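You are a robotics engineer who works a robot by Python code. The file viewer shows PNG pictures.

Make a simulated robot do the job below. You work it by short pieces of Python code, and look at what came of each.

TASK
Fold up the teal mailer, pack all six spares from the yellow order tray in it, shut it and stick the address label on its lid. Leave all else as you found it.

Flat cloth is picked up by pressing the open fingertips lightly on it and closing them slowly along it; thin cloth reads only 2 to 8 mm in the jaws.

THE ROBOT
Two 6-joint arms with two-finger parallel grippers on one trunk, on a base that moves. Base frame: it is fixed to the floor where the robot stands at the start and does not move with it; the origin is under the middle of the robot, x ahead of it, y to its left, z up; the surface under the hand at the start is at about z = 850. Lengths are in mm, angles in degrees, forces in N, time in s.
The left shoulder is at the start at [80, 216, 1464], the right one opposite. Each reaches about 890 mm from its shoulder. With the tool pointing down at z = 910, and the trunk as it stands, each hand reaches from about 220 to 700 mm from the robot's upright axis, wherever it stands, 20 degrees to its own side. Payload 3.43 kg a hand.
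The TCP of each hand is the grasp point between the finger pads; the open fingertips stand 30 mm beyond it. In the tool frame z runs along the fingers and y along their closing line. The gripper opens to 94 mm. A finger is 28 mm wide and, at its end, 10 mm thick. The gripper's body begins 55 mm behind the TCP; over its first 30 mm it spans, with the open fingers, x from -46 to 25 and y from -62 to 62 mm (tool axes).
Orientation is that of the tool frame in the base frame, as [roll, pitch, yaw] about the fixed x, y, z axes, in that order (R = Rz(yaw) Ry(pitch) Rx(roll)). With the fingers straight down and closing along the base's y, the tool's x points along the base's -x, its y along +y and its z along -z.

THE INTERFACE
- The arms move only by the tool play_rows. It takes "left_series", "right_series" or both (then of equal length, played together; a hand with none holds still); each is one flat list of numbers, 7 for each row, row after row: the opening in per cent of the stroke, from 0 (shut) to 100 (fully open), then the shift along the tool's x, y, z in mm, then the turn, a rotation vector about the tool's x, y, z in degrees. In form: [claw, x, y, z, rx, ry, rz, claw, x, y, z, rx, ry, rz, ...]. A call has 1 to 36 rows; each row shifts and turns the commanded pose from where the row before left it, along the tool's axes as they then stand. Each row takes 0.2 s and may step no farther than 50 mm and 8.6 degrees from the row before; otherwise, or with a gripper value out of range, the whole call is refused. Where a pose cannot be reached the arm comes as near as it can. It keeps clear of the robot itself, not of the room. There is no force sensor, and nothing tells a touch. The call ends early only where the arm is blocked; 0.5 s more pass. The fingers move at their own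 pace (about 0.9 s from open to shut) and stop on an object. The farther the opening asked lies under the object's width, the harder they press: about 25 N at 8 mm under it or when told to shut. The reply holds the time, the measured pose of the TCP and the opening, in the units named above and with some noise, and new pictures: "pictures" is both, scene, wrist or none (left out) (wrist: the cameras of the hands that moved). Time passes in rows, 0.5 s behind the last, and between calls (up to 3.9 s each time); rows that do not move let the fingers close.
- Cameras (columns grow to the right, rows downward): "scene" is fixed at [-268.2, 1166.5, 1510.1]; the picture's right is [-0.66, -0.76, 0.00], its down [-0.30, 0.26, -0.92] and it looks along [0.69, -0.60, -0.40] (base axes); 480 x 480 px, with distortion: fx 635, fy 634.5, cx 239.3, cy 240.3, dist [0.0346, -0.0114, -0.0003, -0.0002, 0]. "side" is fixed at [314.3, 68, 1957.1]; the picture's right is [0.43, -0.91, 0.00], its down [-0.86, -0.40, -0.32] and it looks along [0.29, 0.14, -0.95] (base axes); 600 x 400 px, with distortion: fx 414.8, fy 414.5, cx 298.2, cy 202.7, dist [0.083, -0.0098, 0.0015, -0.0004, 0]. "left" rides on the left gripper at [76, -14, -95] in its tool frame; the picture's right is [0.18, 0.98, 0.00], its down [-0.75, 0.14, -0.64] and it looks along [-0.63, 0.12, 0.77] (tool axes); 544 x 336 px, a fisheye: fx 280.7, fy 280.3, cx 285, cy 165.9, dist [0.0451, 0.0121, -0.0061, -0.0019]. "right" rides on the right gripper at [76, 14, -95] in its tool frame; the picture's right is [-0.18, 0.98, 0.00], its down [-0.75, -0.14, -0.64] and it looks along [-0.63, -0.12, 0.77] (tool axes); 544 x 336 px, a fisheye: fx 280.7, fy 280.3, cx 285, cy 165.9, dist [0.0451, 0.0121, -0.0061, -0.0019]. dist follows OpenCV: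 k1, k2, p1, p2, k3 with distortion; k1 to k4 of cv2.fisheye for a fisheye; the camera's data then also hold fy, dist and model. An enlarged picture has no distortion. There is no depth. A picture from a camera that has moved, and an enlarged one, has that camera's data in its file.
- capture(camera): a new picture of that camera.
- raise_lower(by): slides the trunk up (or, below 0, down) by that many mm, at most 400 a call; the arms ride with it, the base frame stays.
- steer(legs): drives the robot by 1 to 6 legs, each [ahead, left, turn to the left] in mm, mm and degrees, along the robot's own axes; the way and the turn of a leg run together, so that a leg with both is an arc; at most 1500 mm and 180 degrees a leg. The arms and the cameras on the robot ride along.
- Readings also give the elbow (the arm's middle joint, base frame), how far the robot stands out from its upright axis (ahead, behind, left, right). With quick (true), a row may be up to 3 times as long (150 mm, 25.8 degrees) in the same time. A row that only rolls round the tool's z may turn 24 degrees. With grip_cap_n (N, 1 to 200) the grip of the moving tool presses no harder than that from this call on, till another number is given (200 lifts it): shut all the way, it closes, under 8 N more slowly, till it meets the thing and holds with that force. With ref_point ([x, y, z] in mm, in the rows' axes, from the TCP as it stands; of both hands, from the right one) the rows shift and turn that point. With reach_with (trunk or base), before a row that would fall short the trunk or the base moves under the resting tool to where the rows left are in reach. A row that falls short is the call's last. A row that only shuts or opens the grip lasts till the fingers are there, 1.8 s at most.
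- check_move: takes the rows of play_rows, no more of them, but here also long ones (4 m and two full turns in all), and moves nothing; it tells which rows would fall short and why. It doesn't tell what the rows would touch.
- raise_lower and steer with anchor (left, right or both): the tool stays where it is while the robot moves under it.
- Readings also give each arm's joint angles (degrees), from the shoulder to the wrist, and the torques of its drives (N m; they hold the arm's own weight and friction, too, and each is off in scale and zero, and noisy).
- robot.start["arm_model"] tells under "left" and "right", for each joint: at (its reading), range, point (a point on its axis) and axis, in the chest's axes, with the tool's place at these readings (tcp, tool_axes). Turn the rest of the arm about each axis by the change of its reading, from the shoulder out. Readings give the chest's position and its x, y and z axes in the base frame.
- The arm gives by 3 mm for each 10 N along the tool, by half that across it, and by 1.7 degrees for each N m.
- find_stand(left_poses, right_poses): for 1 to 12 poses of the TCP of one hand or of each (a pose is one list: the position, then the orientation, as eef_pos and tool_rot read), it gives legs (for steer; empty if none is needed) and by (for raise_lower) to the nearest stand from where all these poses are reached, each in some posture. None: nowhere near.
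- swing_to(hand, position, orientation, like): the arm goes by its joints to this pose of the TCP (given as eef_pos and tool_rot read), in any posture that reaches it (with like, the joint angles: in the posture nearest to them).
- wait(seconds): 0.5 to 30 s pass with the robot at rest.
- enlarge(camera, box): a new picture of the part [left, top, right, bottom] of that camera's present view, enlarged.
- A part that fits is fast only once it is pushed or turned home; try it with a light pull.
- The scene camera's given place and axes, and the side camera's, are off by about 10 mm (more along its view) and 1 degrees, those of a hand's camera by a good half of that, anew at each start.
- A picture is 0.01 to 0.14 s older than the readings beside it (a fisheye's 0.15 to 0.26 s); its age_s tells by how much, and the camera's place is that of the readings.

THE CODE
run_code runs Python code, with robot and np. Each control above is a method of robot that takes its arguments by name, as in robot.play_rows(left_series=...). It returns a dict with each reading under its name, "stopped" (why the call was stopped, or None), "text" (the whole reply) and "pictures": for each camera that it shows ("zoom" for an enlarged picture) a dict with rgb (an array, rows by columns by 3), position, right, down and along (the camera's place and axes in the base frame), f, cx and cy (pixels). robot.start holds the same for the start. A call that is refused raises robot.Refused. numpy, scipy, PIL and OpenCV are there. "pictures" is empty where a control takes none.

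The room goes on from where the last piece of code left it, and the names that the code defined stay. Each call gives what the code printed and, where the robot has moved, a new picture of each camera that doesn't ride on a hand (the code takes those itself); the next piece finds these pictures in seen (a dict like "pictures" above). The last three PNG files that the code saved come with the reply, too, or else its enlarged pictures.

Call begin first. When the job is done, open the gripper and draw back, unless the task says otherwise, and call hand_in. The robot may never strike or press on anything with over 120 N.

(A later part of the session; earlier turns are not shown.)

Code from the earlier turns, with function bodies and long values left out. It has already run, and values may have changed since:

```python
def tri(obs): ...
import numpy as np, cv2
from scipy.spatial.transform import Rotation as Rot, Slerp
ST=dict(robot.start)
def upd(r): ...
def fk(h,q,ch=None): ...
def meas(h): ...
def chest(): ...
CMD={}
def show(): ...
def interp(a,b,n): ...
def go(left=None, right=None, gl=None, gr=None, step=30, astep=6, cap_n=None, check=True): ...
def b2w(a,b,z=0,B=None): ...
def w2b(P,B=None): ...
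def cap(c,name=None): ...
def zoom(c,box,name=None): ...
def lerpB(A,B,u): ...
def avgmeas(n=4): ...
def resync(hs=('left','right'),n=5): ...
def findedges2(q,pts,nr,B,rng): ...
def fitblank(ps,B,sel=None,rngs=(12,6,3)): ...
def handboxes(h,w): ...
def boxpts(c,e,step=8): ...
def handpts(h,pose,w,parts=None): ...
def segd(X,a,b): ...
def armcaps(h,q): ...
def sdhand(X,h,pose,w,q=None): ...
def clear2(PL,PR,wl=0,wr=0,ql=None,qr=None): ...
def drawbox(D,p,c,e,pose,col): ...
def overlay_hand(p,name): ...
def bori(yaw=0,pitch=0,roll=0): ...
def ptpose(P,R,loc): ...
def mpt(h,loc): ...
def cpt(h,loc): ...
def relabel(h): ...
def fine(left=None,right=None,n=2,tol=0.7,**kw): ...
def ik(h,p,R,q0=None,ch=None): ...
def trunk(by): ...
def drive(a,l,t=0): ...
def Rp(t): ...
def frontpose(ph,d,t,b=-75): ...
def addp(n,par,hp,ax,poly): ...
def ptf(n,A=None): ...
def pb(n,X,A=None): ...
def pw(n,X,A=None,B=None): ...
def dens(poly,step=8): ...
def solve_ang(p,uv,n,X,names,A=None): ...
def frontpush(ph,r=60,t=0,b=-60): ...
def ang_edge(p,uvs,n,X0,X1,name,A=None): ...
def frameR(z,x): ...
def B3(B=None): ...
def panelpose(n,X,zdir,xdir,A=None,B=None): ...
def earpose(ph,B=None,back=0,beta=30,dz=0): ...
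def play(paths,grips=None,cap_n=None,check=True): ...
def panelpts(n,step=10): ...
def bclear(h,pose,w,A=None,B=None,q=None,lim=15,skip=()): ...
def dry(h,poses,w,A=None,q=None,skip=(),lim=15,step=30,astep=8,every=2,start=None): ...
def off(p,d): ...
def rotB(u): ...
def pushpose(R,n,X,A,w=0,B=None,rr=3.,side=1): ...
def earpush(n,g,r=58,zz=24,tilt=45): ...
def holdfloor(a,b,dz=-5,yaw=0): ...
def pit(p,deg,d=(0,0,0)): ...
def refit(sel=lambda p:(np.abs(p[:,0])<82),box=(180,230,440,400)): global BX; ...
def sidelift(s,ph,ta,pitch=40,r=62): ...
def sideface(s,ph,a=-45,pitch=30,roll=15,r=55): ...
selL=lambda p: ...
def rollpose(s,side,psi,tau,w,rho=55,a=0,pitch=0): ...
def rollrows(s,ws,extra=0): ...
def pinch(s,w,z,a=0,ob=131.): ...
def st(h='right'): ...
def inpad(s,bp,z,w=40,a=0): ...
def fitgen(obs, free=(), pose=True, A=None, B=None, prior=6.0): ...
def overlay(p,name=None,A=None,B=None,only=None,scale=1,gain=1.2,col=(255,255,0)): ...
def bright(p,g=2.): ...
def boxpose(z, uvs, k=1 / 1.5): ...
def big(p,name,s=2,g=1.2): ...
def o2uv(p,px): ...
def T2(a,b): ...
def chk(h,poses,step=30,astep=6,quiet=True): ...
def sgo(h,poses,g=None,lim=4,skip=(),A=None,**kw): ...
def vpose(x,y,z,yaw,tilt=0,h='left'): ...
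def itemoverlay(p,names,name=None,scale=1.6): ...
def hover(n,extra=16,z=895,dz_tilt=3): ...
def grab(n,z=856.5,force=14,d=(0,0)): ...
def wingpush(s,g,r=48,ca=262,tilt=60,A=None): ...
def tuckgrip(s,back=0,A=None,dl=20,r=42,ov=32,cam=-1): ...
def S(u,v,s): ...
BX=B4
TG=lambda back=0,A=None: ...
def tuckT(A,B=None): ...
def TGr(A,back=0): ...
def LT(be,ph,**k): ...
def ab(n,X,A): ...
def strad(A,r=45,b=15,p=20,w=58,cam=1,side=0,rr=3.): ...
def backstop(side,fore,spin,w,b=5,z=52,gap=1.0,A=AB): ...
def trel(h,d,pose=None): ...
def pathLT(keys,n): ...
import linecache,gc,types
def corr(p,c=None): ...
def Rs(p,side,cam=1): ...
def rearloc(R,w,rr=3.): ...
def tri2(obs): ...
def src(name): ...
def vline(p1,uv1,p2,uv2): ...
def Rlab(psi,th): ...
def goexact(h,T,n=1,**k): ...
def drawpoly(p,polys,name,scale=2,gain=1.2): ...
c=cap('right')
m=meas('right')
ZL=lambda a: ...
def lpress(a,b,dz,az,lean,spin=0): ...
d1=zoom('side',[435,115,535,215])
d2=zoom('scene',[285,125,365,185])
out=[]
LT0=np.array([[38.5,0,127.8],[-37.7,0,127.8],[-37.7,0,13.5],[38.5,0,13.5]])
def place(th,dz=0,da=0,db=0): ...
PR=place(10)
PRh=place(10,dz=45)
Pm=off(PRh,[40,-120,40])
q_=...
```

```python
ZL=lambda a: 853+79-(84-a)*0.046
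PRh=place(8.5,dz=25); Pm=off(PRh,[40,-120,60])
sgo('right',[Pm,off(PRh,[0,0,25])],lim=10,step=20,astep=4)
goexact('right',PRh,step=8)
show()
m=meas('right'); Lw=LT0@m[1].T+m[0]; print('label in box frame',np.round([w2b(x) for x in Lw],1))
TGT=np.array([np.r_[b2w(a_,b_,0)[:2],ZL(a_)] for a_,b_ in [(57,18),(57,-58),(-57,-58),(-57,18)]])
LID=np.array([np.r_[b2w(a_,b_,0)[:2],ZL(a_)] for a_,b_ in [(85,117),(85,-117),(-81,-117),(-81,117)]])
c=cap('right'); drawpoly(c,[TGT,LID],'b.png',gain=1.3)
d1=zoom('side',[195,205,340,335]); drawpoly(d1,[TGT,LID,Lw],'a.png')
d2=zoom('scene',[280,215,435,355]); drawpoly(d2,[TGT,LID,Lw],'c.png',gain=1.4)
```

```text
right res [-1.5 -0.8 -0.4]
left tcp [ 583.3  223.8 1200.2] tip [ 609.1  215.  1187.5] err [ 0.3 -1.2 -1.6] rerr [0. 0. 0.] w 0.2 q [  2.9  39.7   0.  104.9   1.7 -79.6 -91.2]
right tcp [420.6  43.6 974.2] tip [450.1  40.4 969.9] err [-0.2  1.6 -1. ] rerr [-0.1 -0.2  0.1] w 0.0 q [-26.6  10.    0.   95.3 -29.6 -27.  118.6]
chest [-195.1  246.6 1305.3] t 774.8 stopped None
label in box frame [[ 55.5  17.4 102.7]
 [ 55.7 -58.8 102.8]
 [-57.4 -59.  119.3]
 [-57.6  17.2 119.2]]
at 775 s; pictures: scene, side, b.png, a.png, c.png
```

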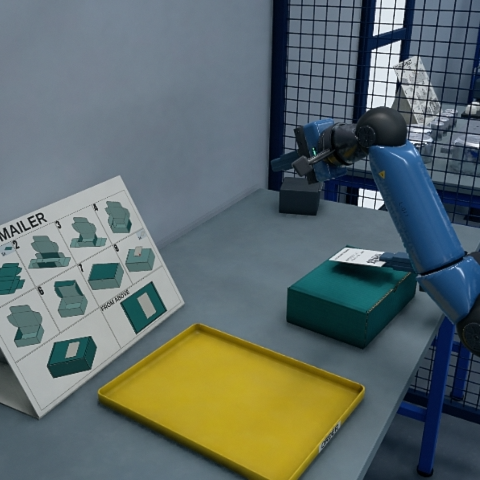

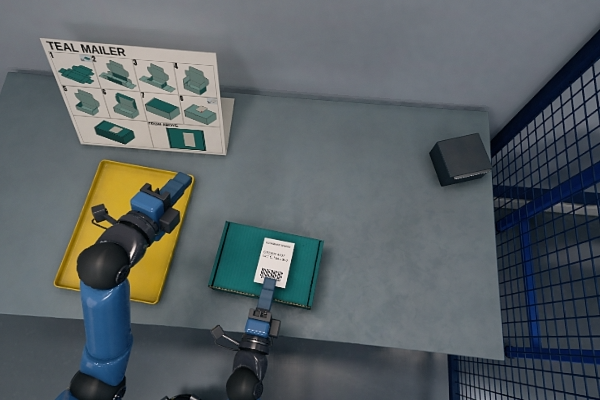

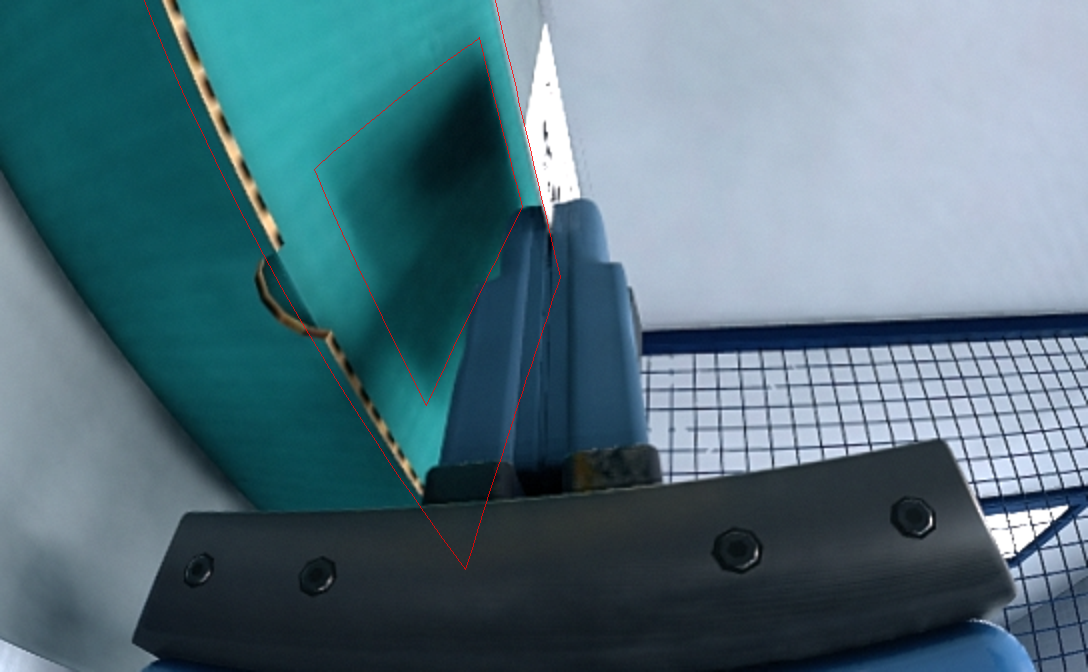

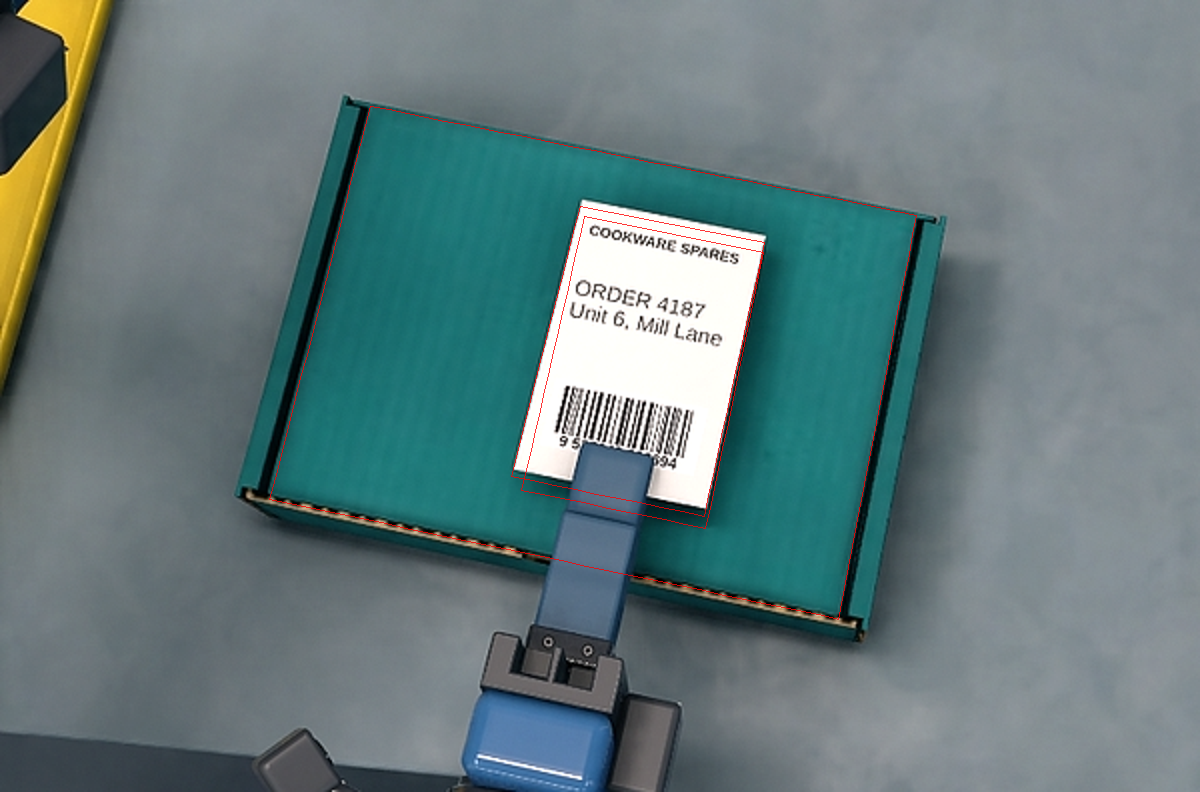

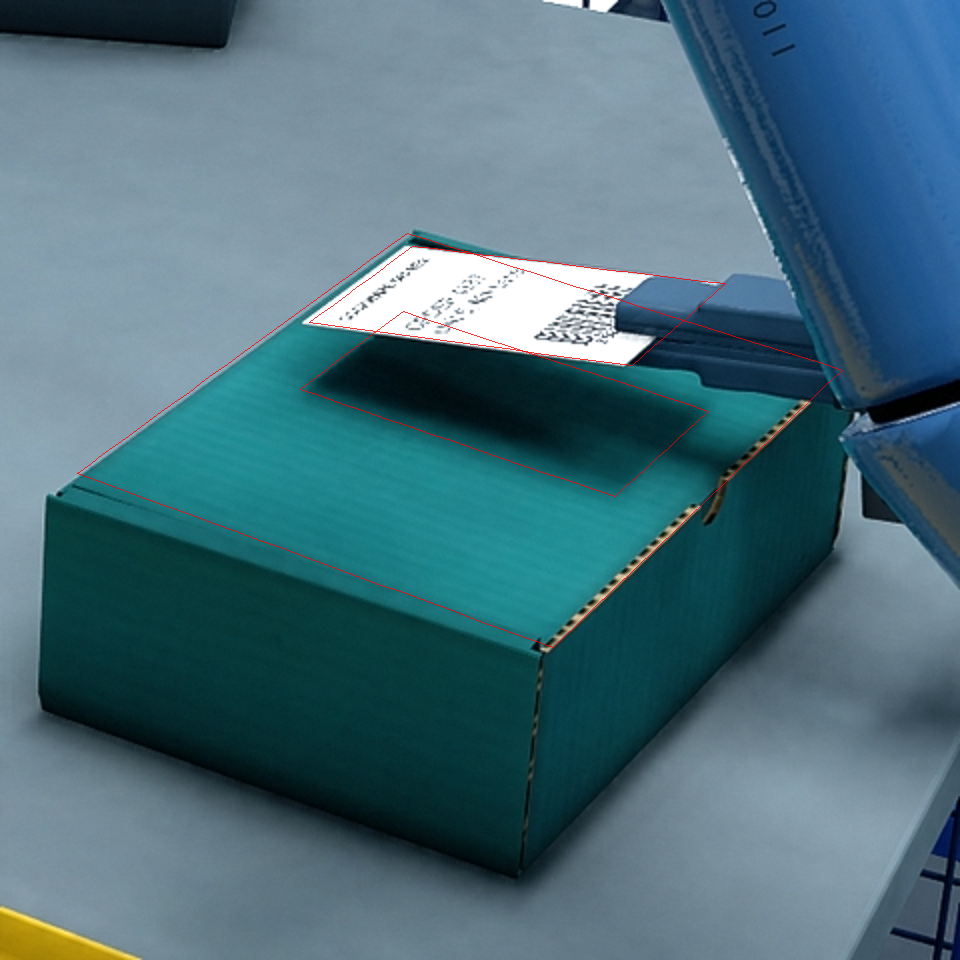

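```python
X,r_=tri([(d2,S(76,485,2)),(d1,S(369,109,2))]); print(w2b(X),r_)
X,r_=tri([(d2,S(303,323,2)),(d1,S(582,200,2))]); print('label far left',w2b(X),r_)
X,r_=tri([(d2,S(625,365,2)),(d1,S(513,469,2))]); print('label near left',w2b(X),r_)
ZL=lambda a: 853+75.5-(84-a)*0.012
sh=chest()[0]+chest()[1]@[80,216,0]; AZ=np.degrees(np.arctan2(32-sh[1],540-sh[0])); print(AZ)
for az,lean,spin in [(-60,35,0),(-75,35,0),(-90,35,0),(-75,45,0),(-60,25,0),(-90,30,90)]:
    P=lpress(47,-20,2,az,lean,spin); q_,e=ik('left',*P,[0,30,0,60,0,-70,0])
    print(az,lean,spin,np.round(q_),round(e,1),clear2(P,place(8.5),0,0,q_)[0],bclear('left',P,0,None,None,q_,25), np.round(sdhand(dens(LT0@place(8.5)[1].T+place(8.5)[0]),'left',P,0).min(),1))
```

```text
[ 84.6 118.1  75.5] [0.0, 0.0]
label far left [ 58.2  17.5 101.9] [0.1, 0.1]
label near left [-54.9  17.2 118.8] [0.3, 0.3]
-33.66120753092945
-60 35 0 [ -9.  44.   0.  63.  18. -77. -31.] 0.0 41.2 {'back': 22.3, 'lid': 1.3} 2.5
-75 35 0 [ -6.  49.   0.  54.  26. -79. -48.] 0.0 45.0 {'back': 24.5, 'lid': 0.8} 1.2
-90 35 0 [ -5.  57.   0.  39.  32. -81. -67.] 0.0 57.0 {'lid': 0.2} 2.4
-75 45 0 [ -4.  44.   0.  59.  35. -74. -52.] 0.0 39.8 {'lid': 0.3, 'feL': 22.2, 'wingL': 14.8, 'sideL': 13.0, 'stripL': 11.5, 'innerL': 11.5} 1.1
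-60 25 0 [-10.  52.   0.  52.  12. -82. -29.] 0.0 50.9 {'back': 19.0, 'lid': 0.9} 2.5
-90 30 90 [ -6.  59.   0.  36.  27. -81.  24.] 0.0 52.8 {'back': 22.1, 'lid': 0.2} 2.2
at 775 s; pictures: none, as the robot has not moved
```

```python
PLh=lpress(47,-20,50,-75,35); Plm=off(PLh,[0,70,80])
for P in (Plm,PLh): print(ik('left',*P),clear2(P,CMD['right'],0,0)[0])
print(min(clear2(P,CMD['right'],0,0)[0] for P in interp(CMD['left'],Plm,8)))
sgo('left',[Plm,PLh],lim=10,step=20,astep=6)
goexact('right',place(9,dz=4,da=-1),step=5)
m=meas('right'); Lw=LT0@m[1].T+m[0]; print('label in box frame',np.round([w2b(x) for x in Lw],1))
d1=zoom('side',[225,215,340,335]); drawpoly(d1,[Lw],'a.png')
d2=zoom('scene',[305,225,415,315]); drawpoly(d2,[],'c.png',gain=1.4)
c=cap('right'); drawpoly(c,[],'b.png',gain=1.2)
show()
```

```text
(array([  -0.1,   51.2,    0. ,   73.4,   28.6, -101.3,  -43.4]), 2.7000455097614584e-13) 104.1
(array([ -6.2,  50.7,   0. ,  59.1,  25.7, -85.6, -45.3]), 3.554027498325357e-13) 52.1
104.1
right res [0.1 2.2 0.6]
label in box frame [[ 55.8  20.3  79.8]
 [ 55.9 -55.9  79.8]
 [-57.  -55.9  97.7]
 [-57.1  20.3  97.7]]
left tcp [ 535.4   36.4 1010.3] tip [539.9  19.7 985.8] err [-0.7 -1.8  0.8] rerr [-0.1 -0.   0.1] w 0.2 q [ -6.4  50.6   0.   59.2  25.6 -85.2 -45.1]
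right tcp [421.3  46.6 952.8] tip [450.8  43.3 948.1] err [1.1 3.1 1. ] rerr [0. 0. 0.] w 0.0 q [-26.9   9.6   0.   92.3 -33.  -24.7 122.7]
chest [-195.1  246.6 1305.3] t 780.8 stopped None
at 781 s; pictures: scene, side, a.png, c.png, b.png
```

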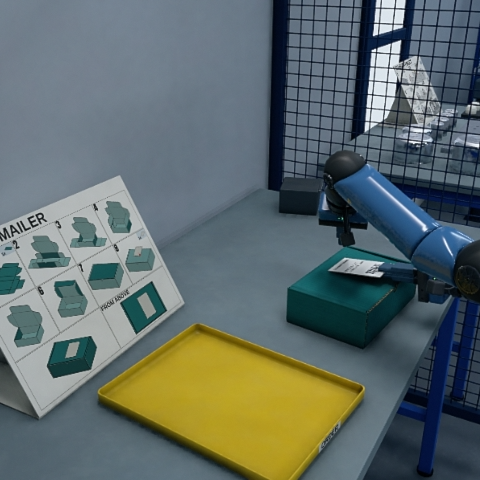

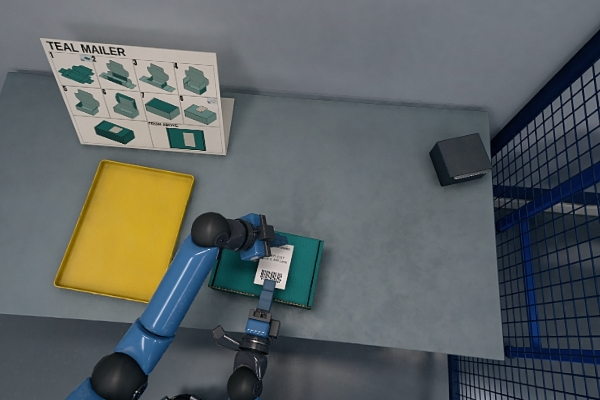

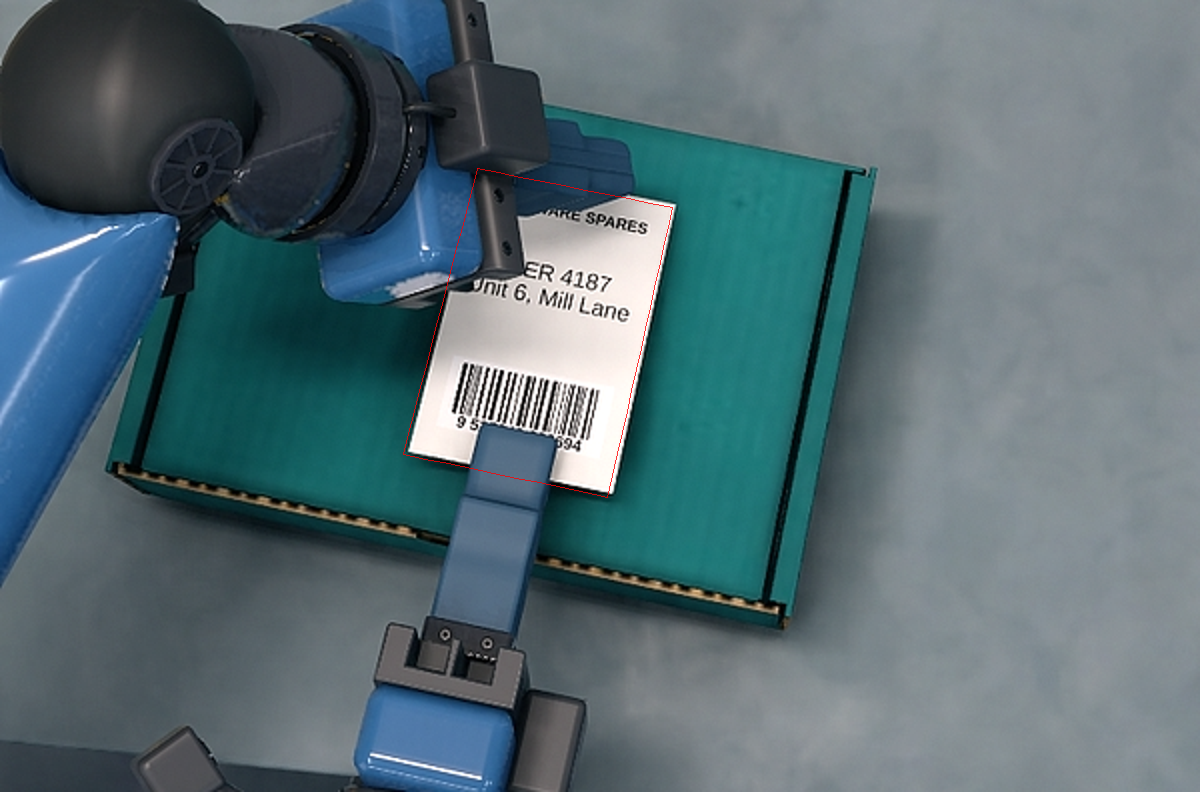

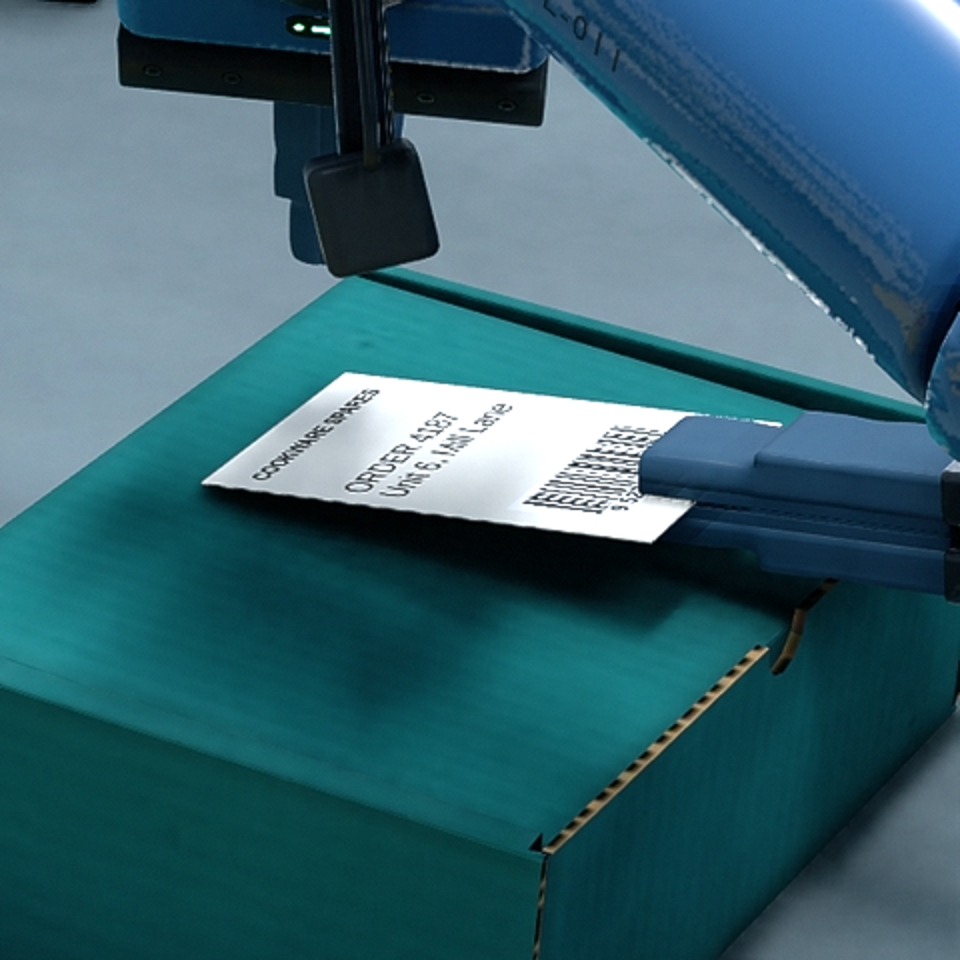

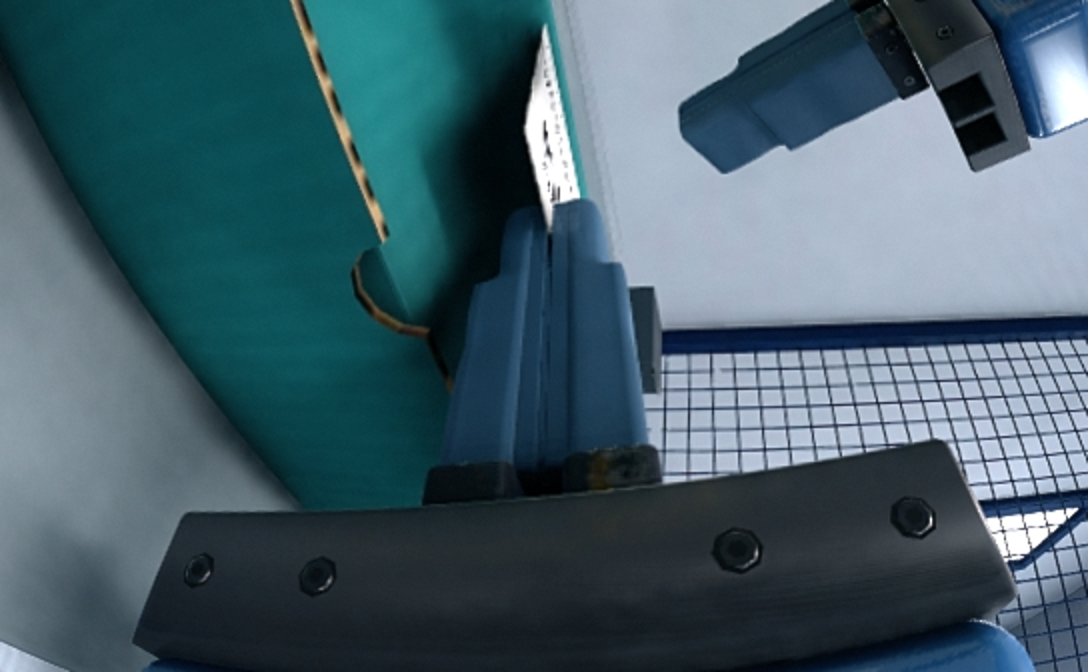

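```python
go(right=off(CMD['right'],[0,-1.5,-4.3]),step=1.5)
m=meas('right'); Lw=LT0@m[1].T+m[0]; print('label in box frame',np.round([w2b(x) for x in Lw],1))
def lowpt():
    m=meas('left'); X=handpts('left',m,0,('tip',)); R=m[1]; nl=R.T@np.array([0,0,-1.]); rr=3.
    loc=np.array([(14-rr)*np.tanh(nl[0]/.15),(10-rr)*np.tanh(nl[1]/.15),30-rr])+rr*nl
    return np.round(w2b(m[0]+R@loc),1)
goexact('left',lpress(42,-20,9,-75,35),step=8); print(lowpt())
for dz in (-4,-2):
    go(left=off(CMD['left'],[0,0,dz]),step=1.5); print(lowpt(), np.round(meas('left')[0]-CMD['left'][0],1), np.round(meas('right')[0]-CMD['right'][0],1))
c=cap('right'); drawpoly(c,[],'b.png',gain=1.2)
z1=zoom('right',[230,0,340,120]); drawpoly(z1,[],'a.png',gain=1.2)
d2=zoom('scene',[305,225,415,315]); drawpoly(d2,[],'c.png',gain=1.4)
```

```text
label in box frame [[ 55.9  17.1  76.1]
 [ 56.  -59.1  75.9]
 [-57.  -59.4  93. ]
 [-57.2  16.8  93.1]]
left res [ 0.7  0.7 -0. ]
[ 42.6 -19.2  84. ]
[ 41.2 -20.2  80.9] [-1.  -2.3  0.8] [0.7 1.1 0.3]
[ 41.2 -20.2  80.7] [-1.  -2.2  2.6] [0.7 1.1 0.3]
at 786 s; pictures: scene, side, b.png, a.png, c.png
```

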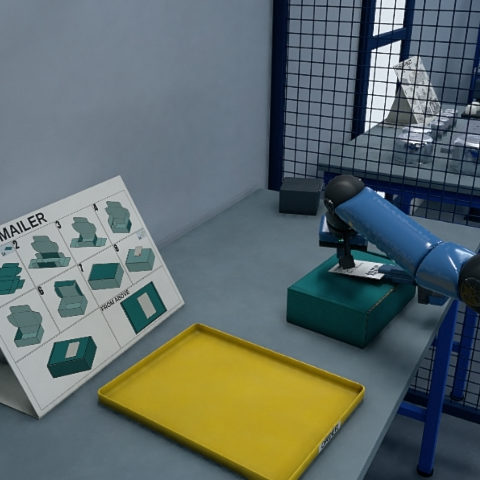

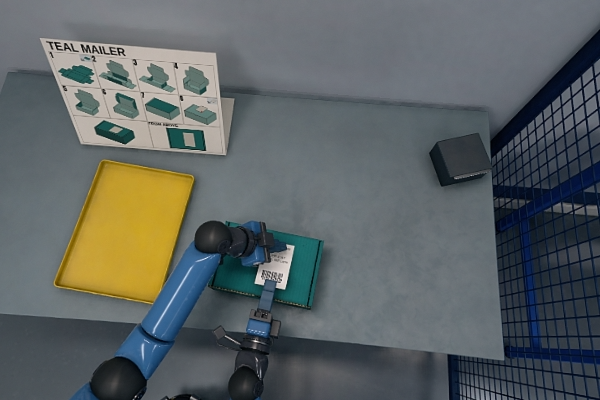

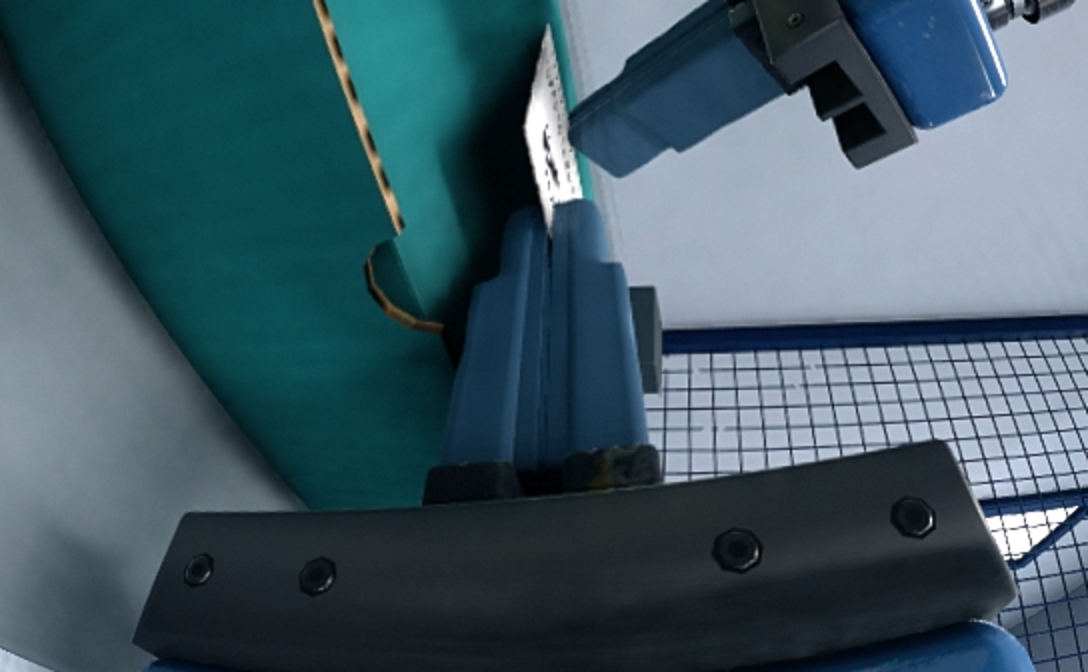

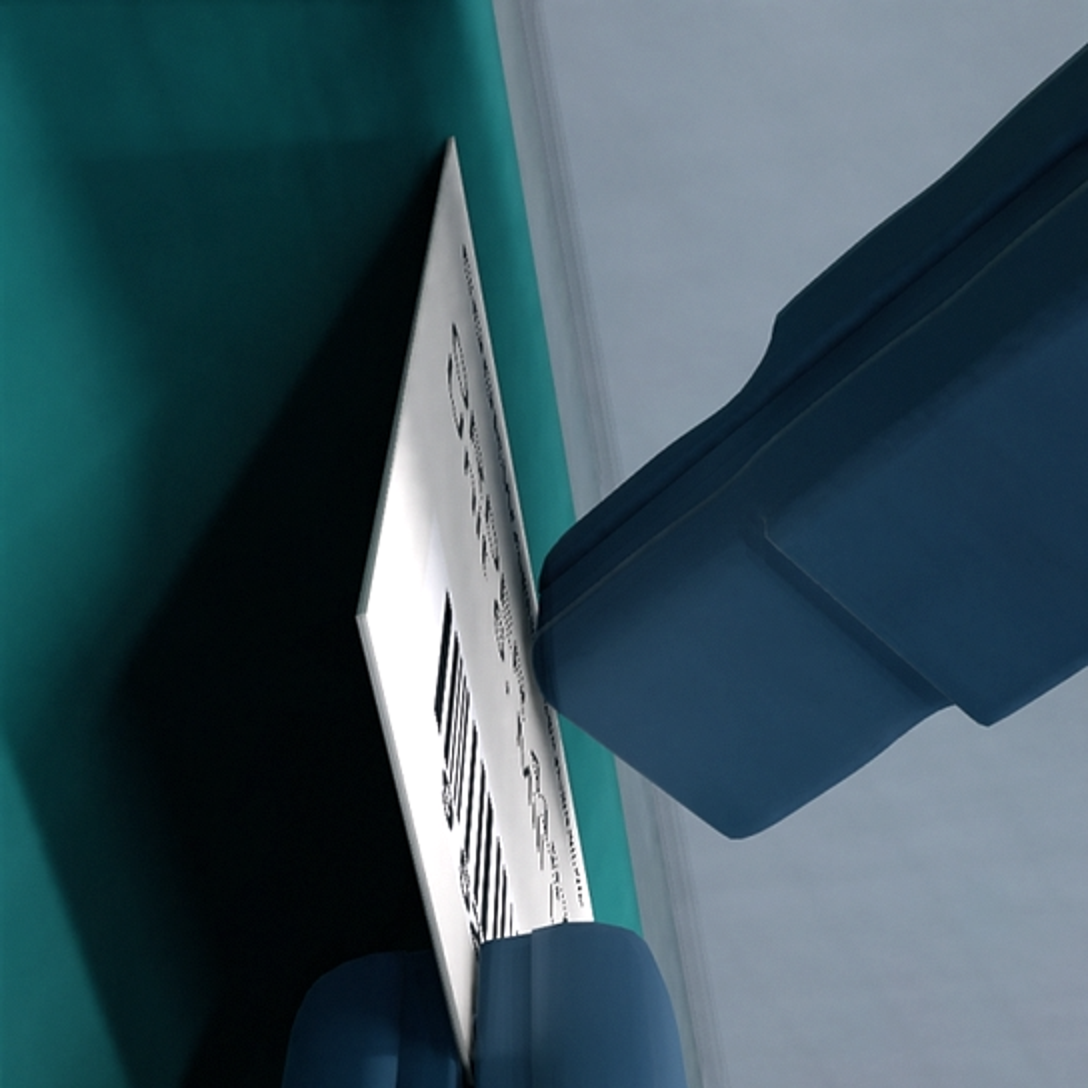

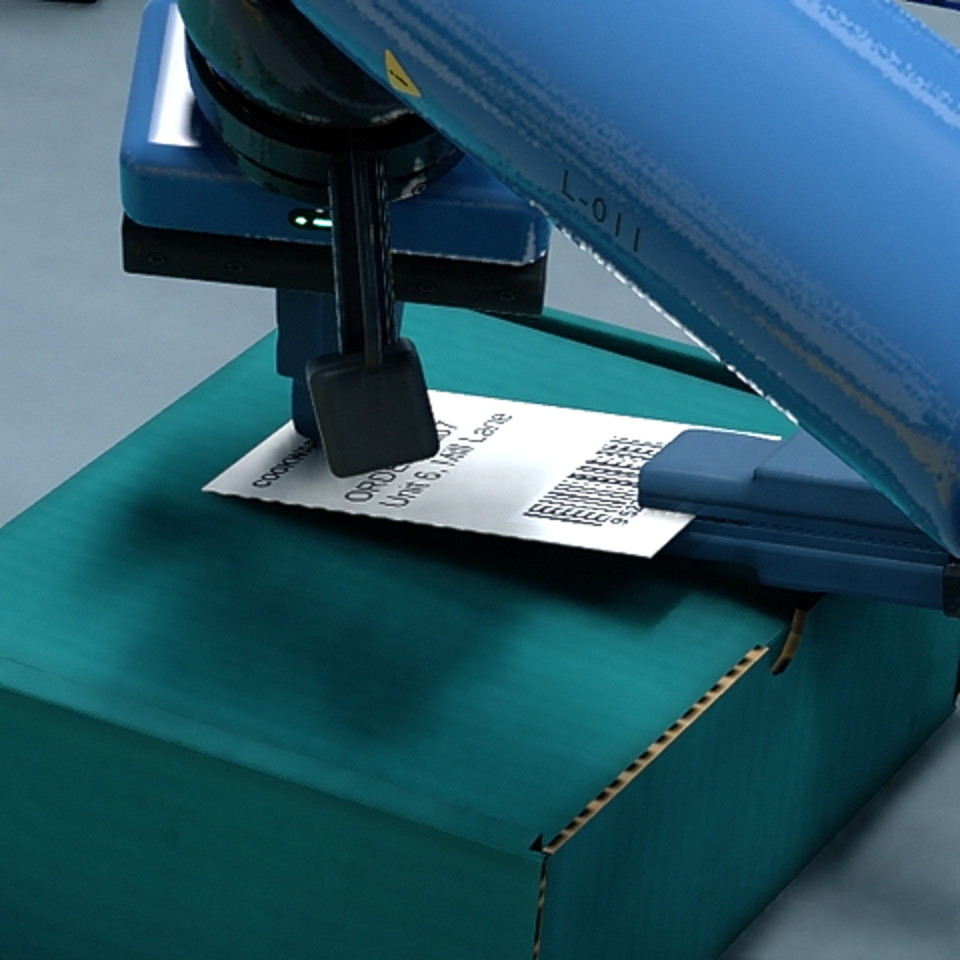

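```python
go(left=off(CMD['left'],[0,0,-1.5]),gr=6.5); print(lowpt(), np.round(meas('left')[0]-CMD['left'][0],1), np.round(meas('right')[0]-CMD['right'][0],1),ST['right_grip_width'])
dA=zoom('side',[225,215,340,335])
go(right=trel('right',[0,0,-8]),step=2); print(lowpt(), np.round(meas('left')[0]-CMD['left'][0],1), np.round(meas('right')[0]-CMD['right'][0],1))
d1=zoom('side',[225,215,340,335]); drawpoly(d1,[Lw],'a.png')
c=cap('right'); drawpoly(c,[],'b.png',gain=1.2)
d2=zoom('scene',[305,225,415,315]); drawpoly(d2,[],'c.png',gain=1.4)
```

```text
[ 43.  -18.7  79.9] [ 1.  -0.9  3.3] [1.5 0.8 0. ] 6.1
[ 43.1 -18.5  80. ] [ 1.1 -0.7  3.4] [ 1.5  1.  -0.1]
at 788 s; pictures: scene, side, a.png, b.png, c.png
```

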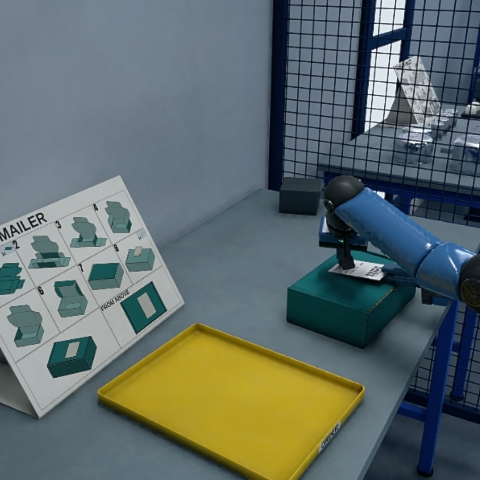

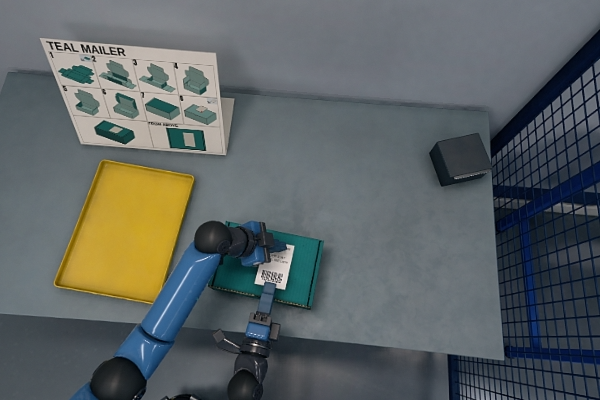

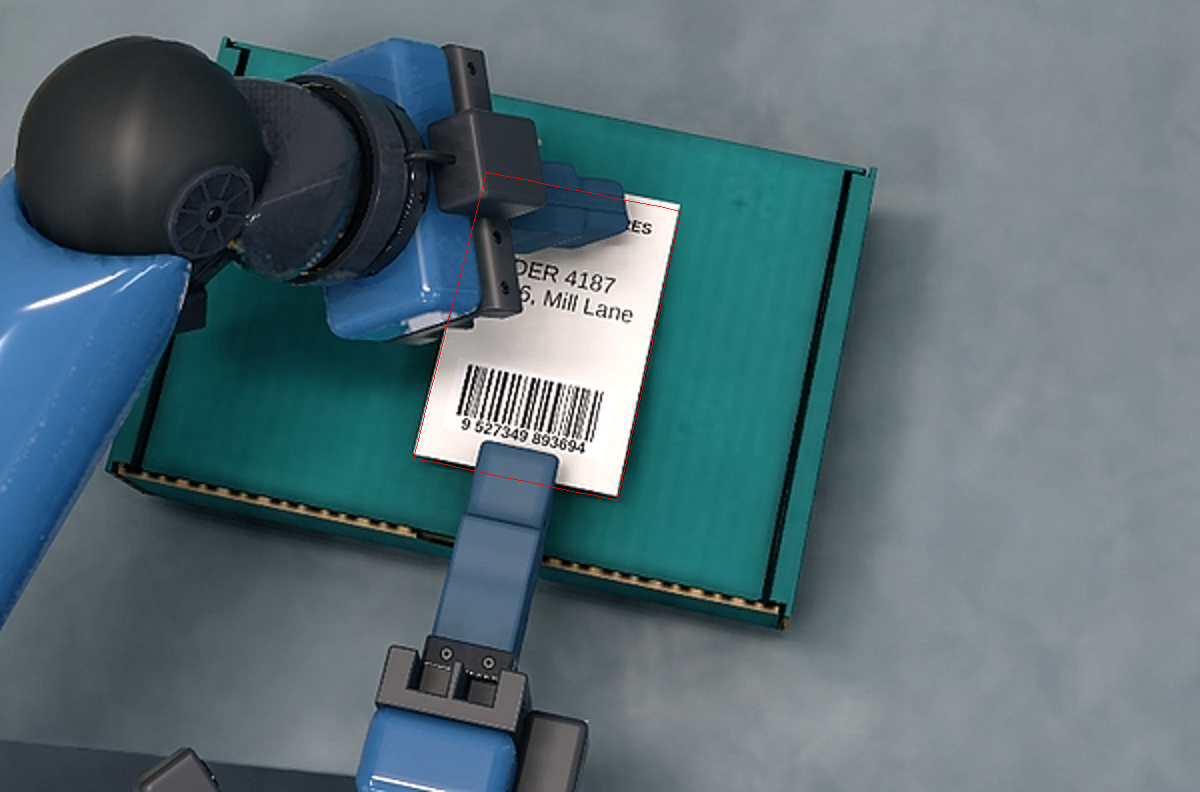

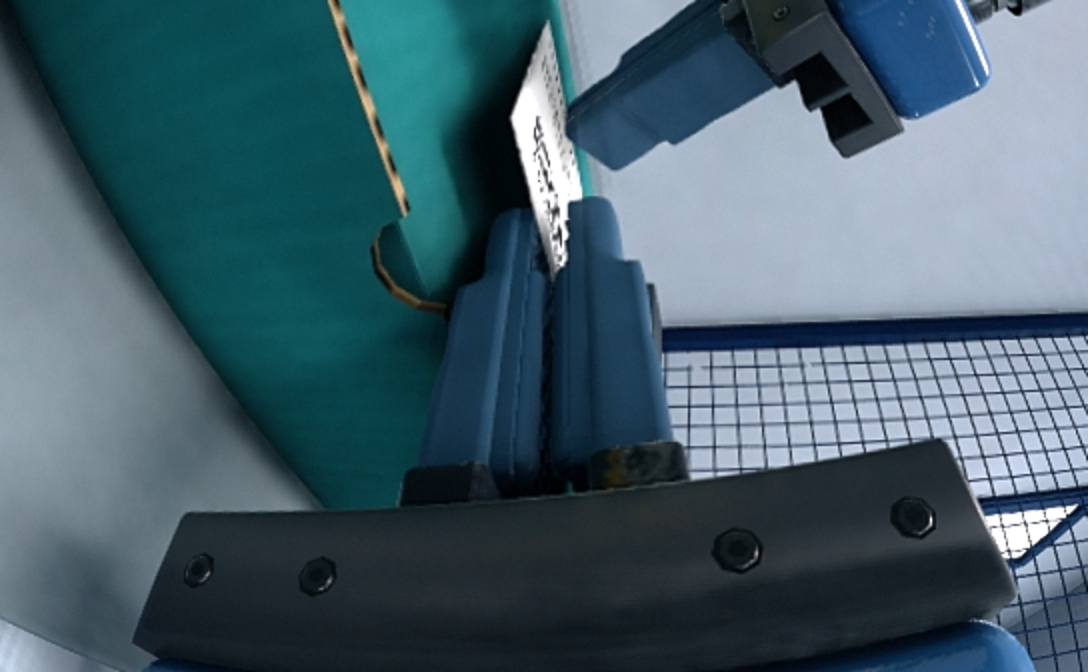

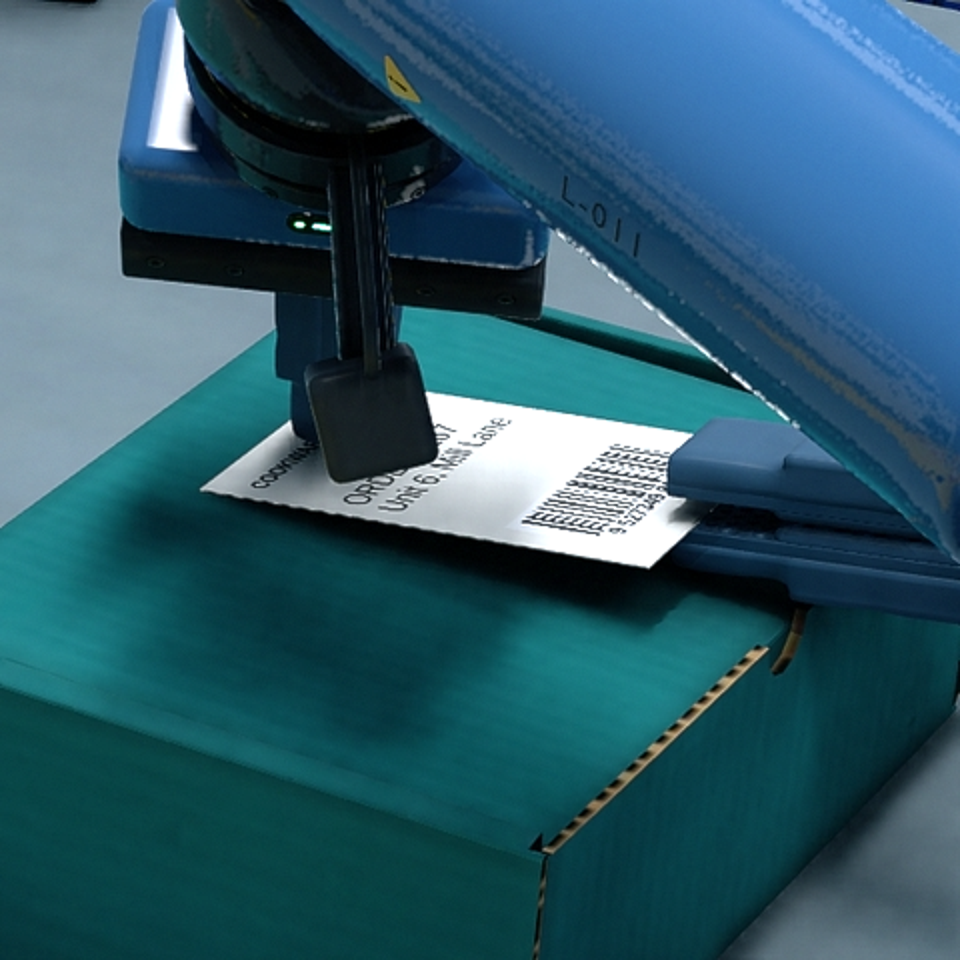

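```python
go(right=trel('right',[0,0,-14]),step=2); print(lowpt(), np.round(meas('left')[0]-CMD['left'][0],1))
sgo('right',[off(trel('right',[0,0,-25]),[0,0,8])],lim=-1,step=8)
print(lowpt(), np.round(meas('left')[0]-CMD['left'][0],1))
TGT=np.array([np.r_[b2w(a_,b_,0)[:2],ZL(a_)+0.7] for a_,b_ in [(57,18),(57,-58),(-57,-58),(-57,18)]])
d1=zoom('side',[225,215,340,335]); drawpoly(d1,[TGT],'a.png')
c=cap('right'); drawpoly(c,[TGT],'b.png',gain=1.2)
d2=zoom('scene',[305,225,415,315]); drawpoly(d2,[],'c.png',gain=1.4)
```

```text
[ 41.9 -17.8  76.2] [-0.  -0.1 -0.4]
[ 41.9 -17.8  76.2] [-0.  -0.1 -0.4]
at 791 s; pictures: scene, side, a.png, b.png, c.png
```

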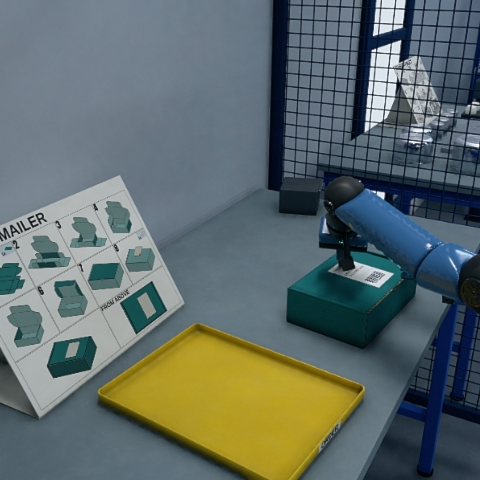

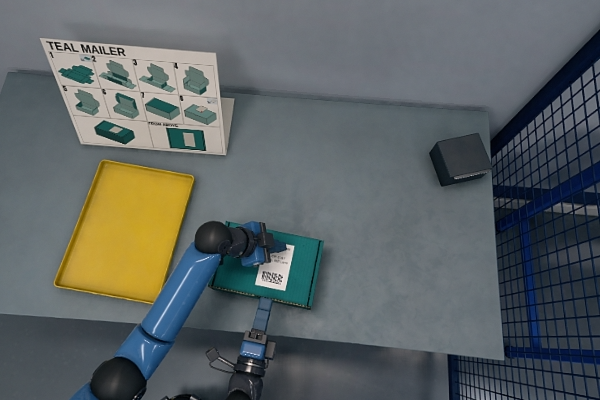

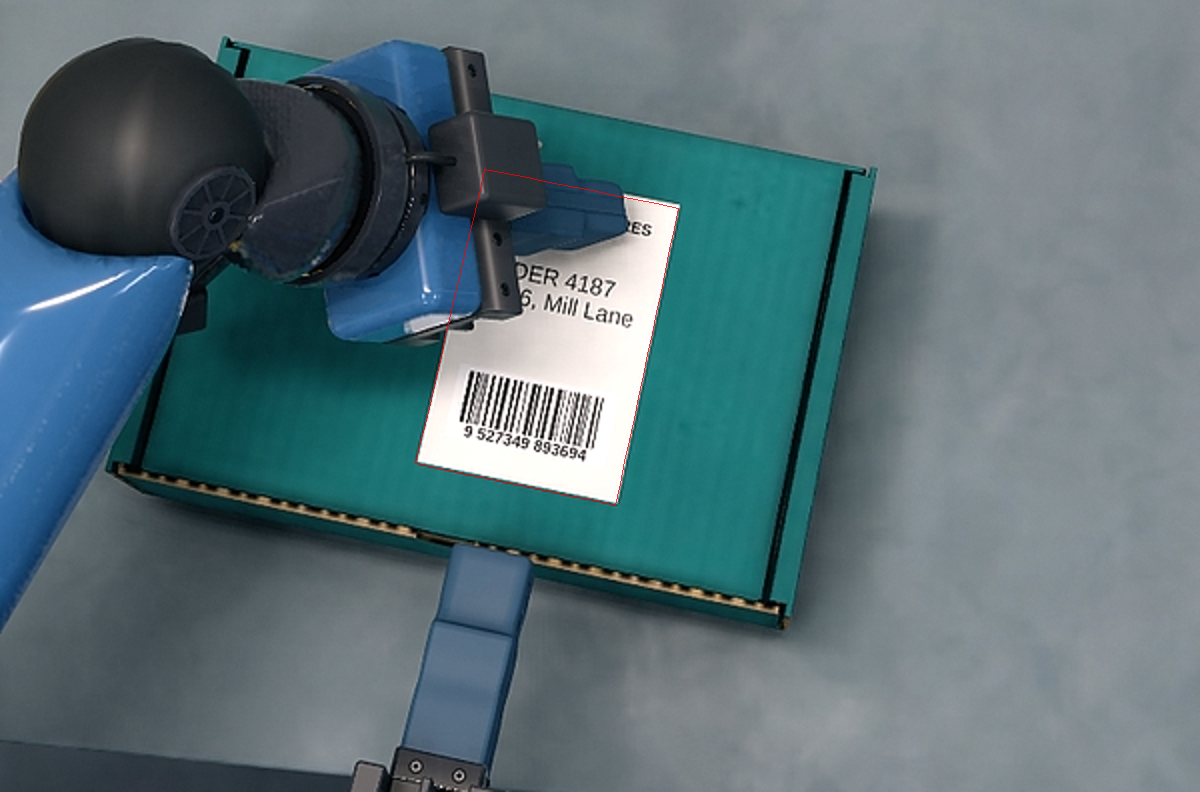

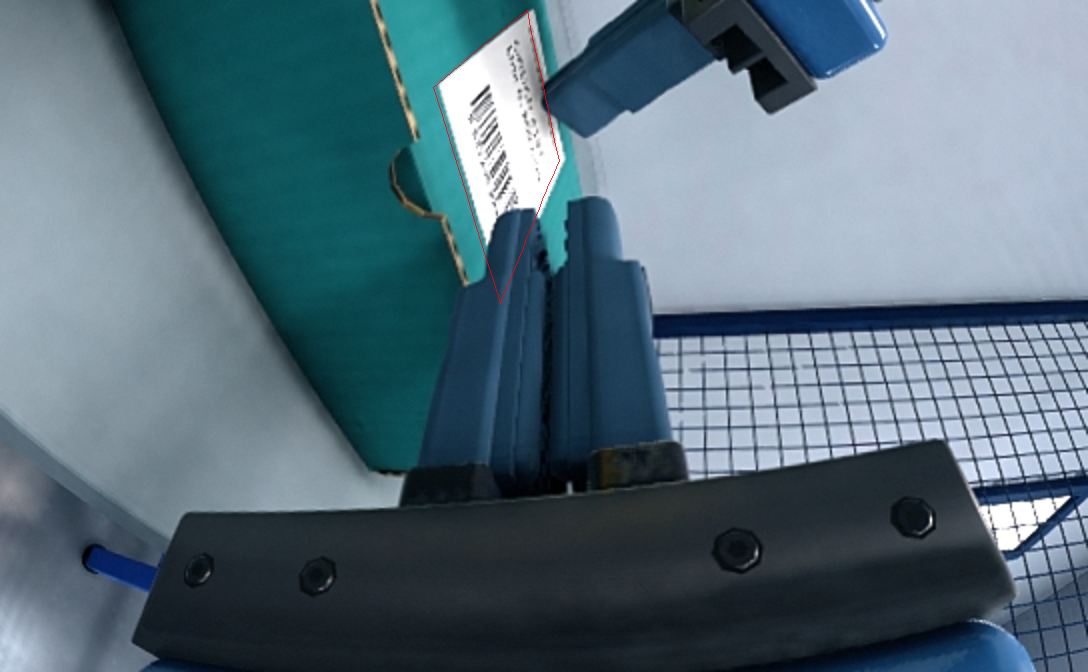

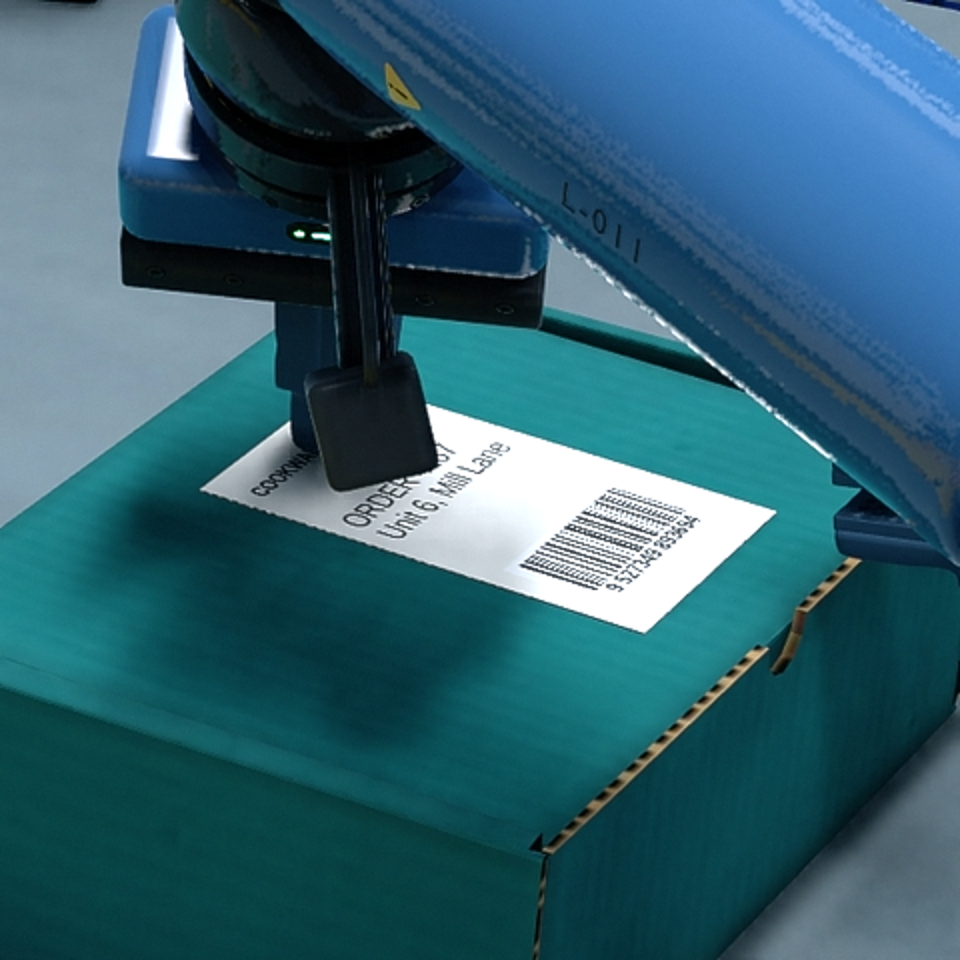

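```python
P1=off(CMD['right'],[0,-20,50]); P2=off(CMD['right'],[20,-260,110])
print(ik('right',*P1),ik('right',*P2),min(clear2(CMD['left'],P,0,7)[0] for P in interp(CMD['right'],P1,3)+interp(P1,P2,6)))
sgo('right',[P1,P2],lim=3,step=20)
def press(err=5.0,maxd=12):
    e0=0.3; tot=0
    while tot<maxd:
        e=(meas('left')[0]-CMD['left'][0])[2]-e0
        if e>=err: break
        d=min(2.5,max(1.2,err-e)); go(left=off(CMD['left'],[0,0,-d]),step=1.5); tot+=d
        print('   ',lowpt(),np.round(meas('left')[0]-CMD['left'][0],1),ST['left_joint torques'][1:4:2])
    upd(robot.wait(seconds=1.0))
print(ST['left_joint torques'][1:4:2])
press()
go(left=off(CMD['left'],[0,0,16]),step=4)
go(left=lpress(0,-20,10,-70,25),step=12); go(left=lpress(0,-20,1.5,-70,25),step=4); print(lowpt(),ST['left_joint torques'][1:4:2])
press()
d2=zoom('scene',[280,225,425,355]); drawpoly(d2,[],'c.png',gain=1.4)
go(left=off(CMD['left'],[0,0,20]),step=4)
d2=zoom('scene',[280,225,425,355]); drawpoly(d2,[],'b.png',gain=1.4)
d1=zoom('side',[225,215,340,335]); drawpoly(d1,[TGT],'a.png')
```

```text
(array([-24.9,   4.1,   0. , 110.2, -19.8, -35.1, 108.3]), 1.133467482068774e-12) (array([  8.4,  17.9,   0. , 102.9,  31.4, -45.1,  63. ]), 3.7277915194808296e-13) 45.0
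[24.2, 8.5]
    [ 41.8 -18.   76.1] [-0.1 -0.   2. ] [20.52, 6.16]
    [ 41.8 -17.9  75.9] [-0.2  0.1  4.3] [18.07, 4.75]
    [ 41.8 -17.9  75.9] [-0.2  0.1  5.5] [17.05, 4.04]
[  0.2 -21.9  76.1] [23.21, 9.35]
    [  0.2 -22.   75.8] [-0.  -2.   2.3] [22.14, 7.07]
    [  0.2 -22.   75.7] [ 0.  -1.9  4.7] [19.86, 5.76]
    [  0.2 -22.   75.6] [-0.1 -1.9  5.8] [16.99, 4.23]
at 805 s; pictures: scene, side, c.png, b.png, a.png
```

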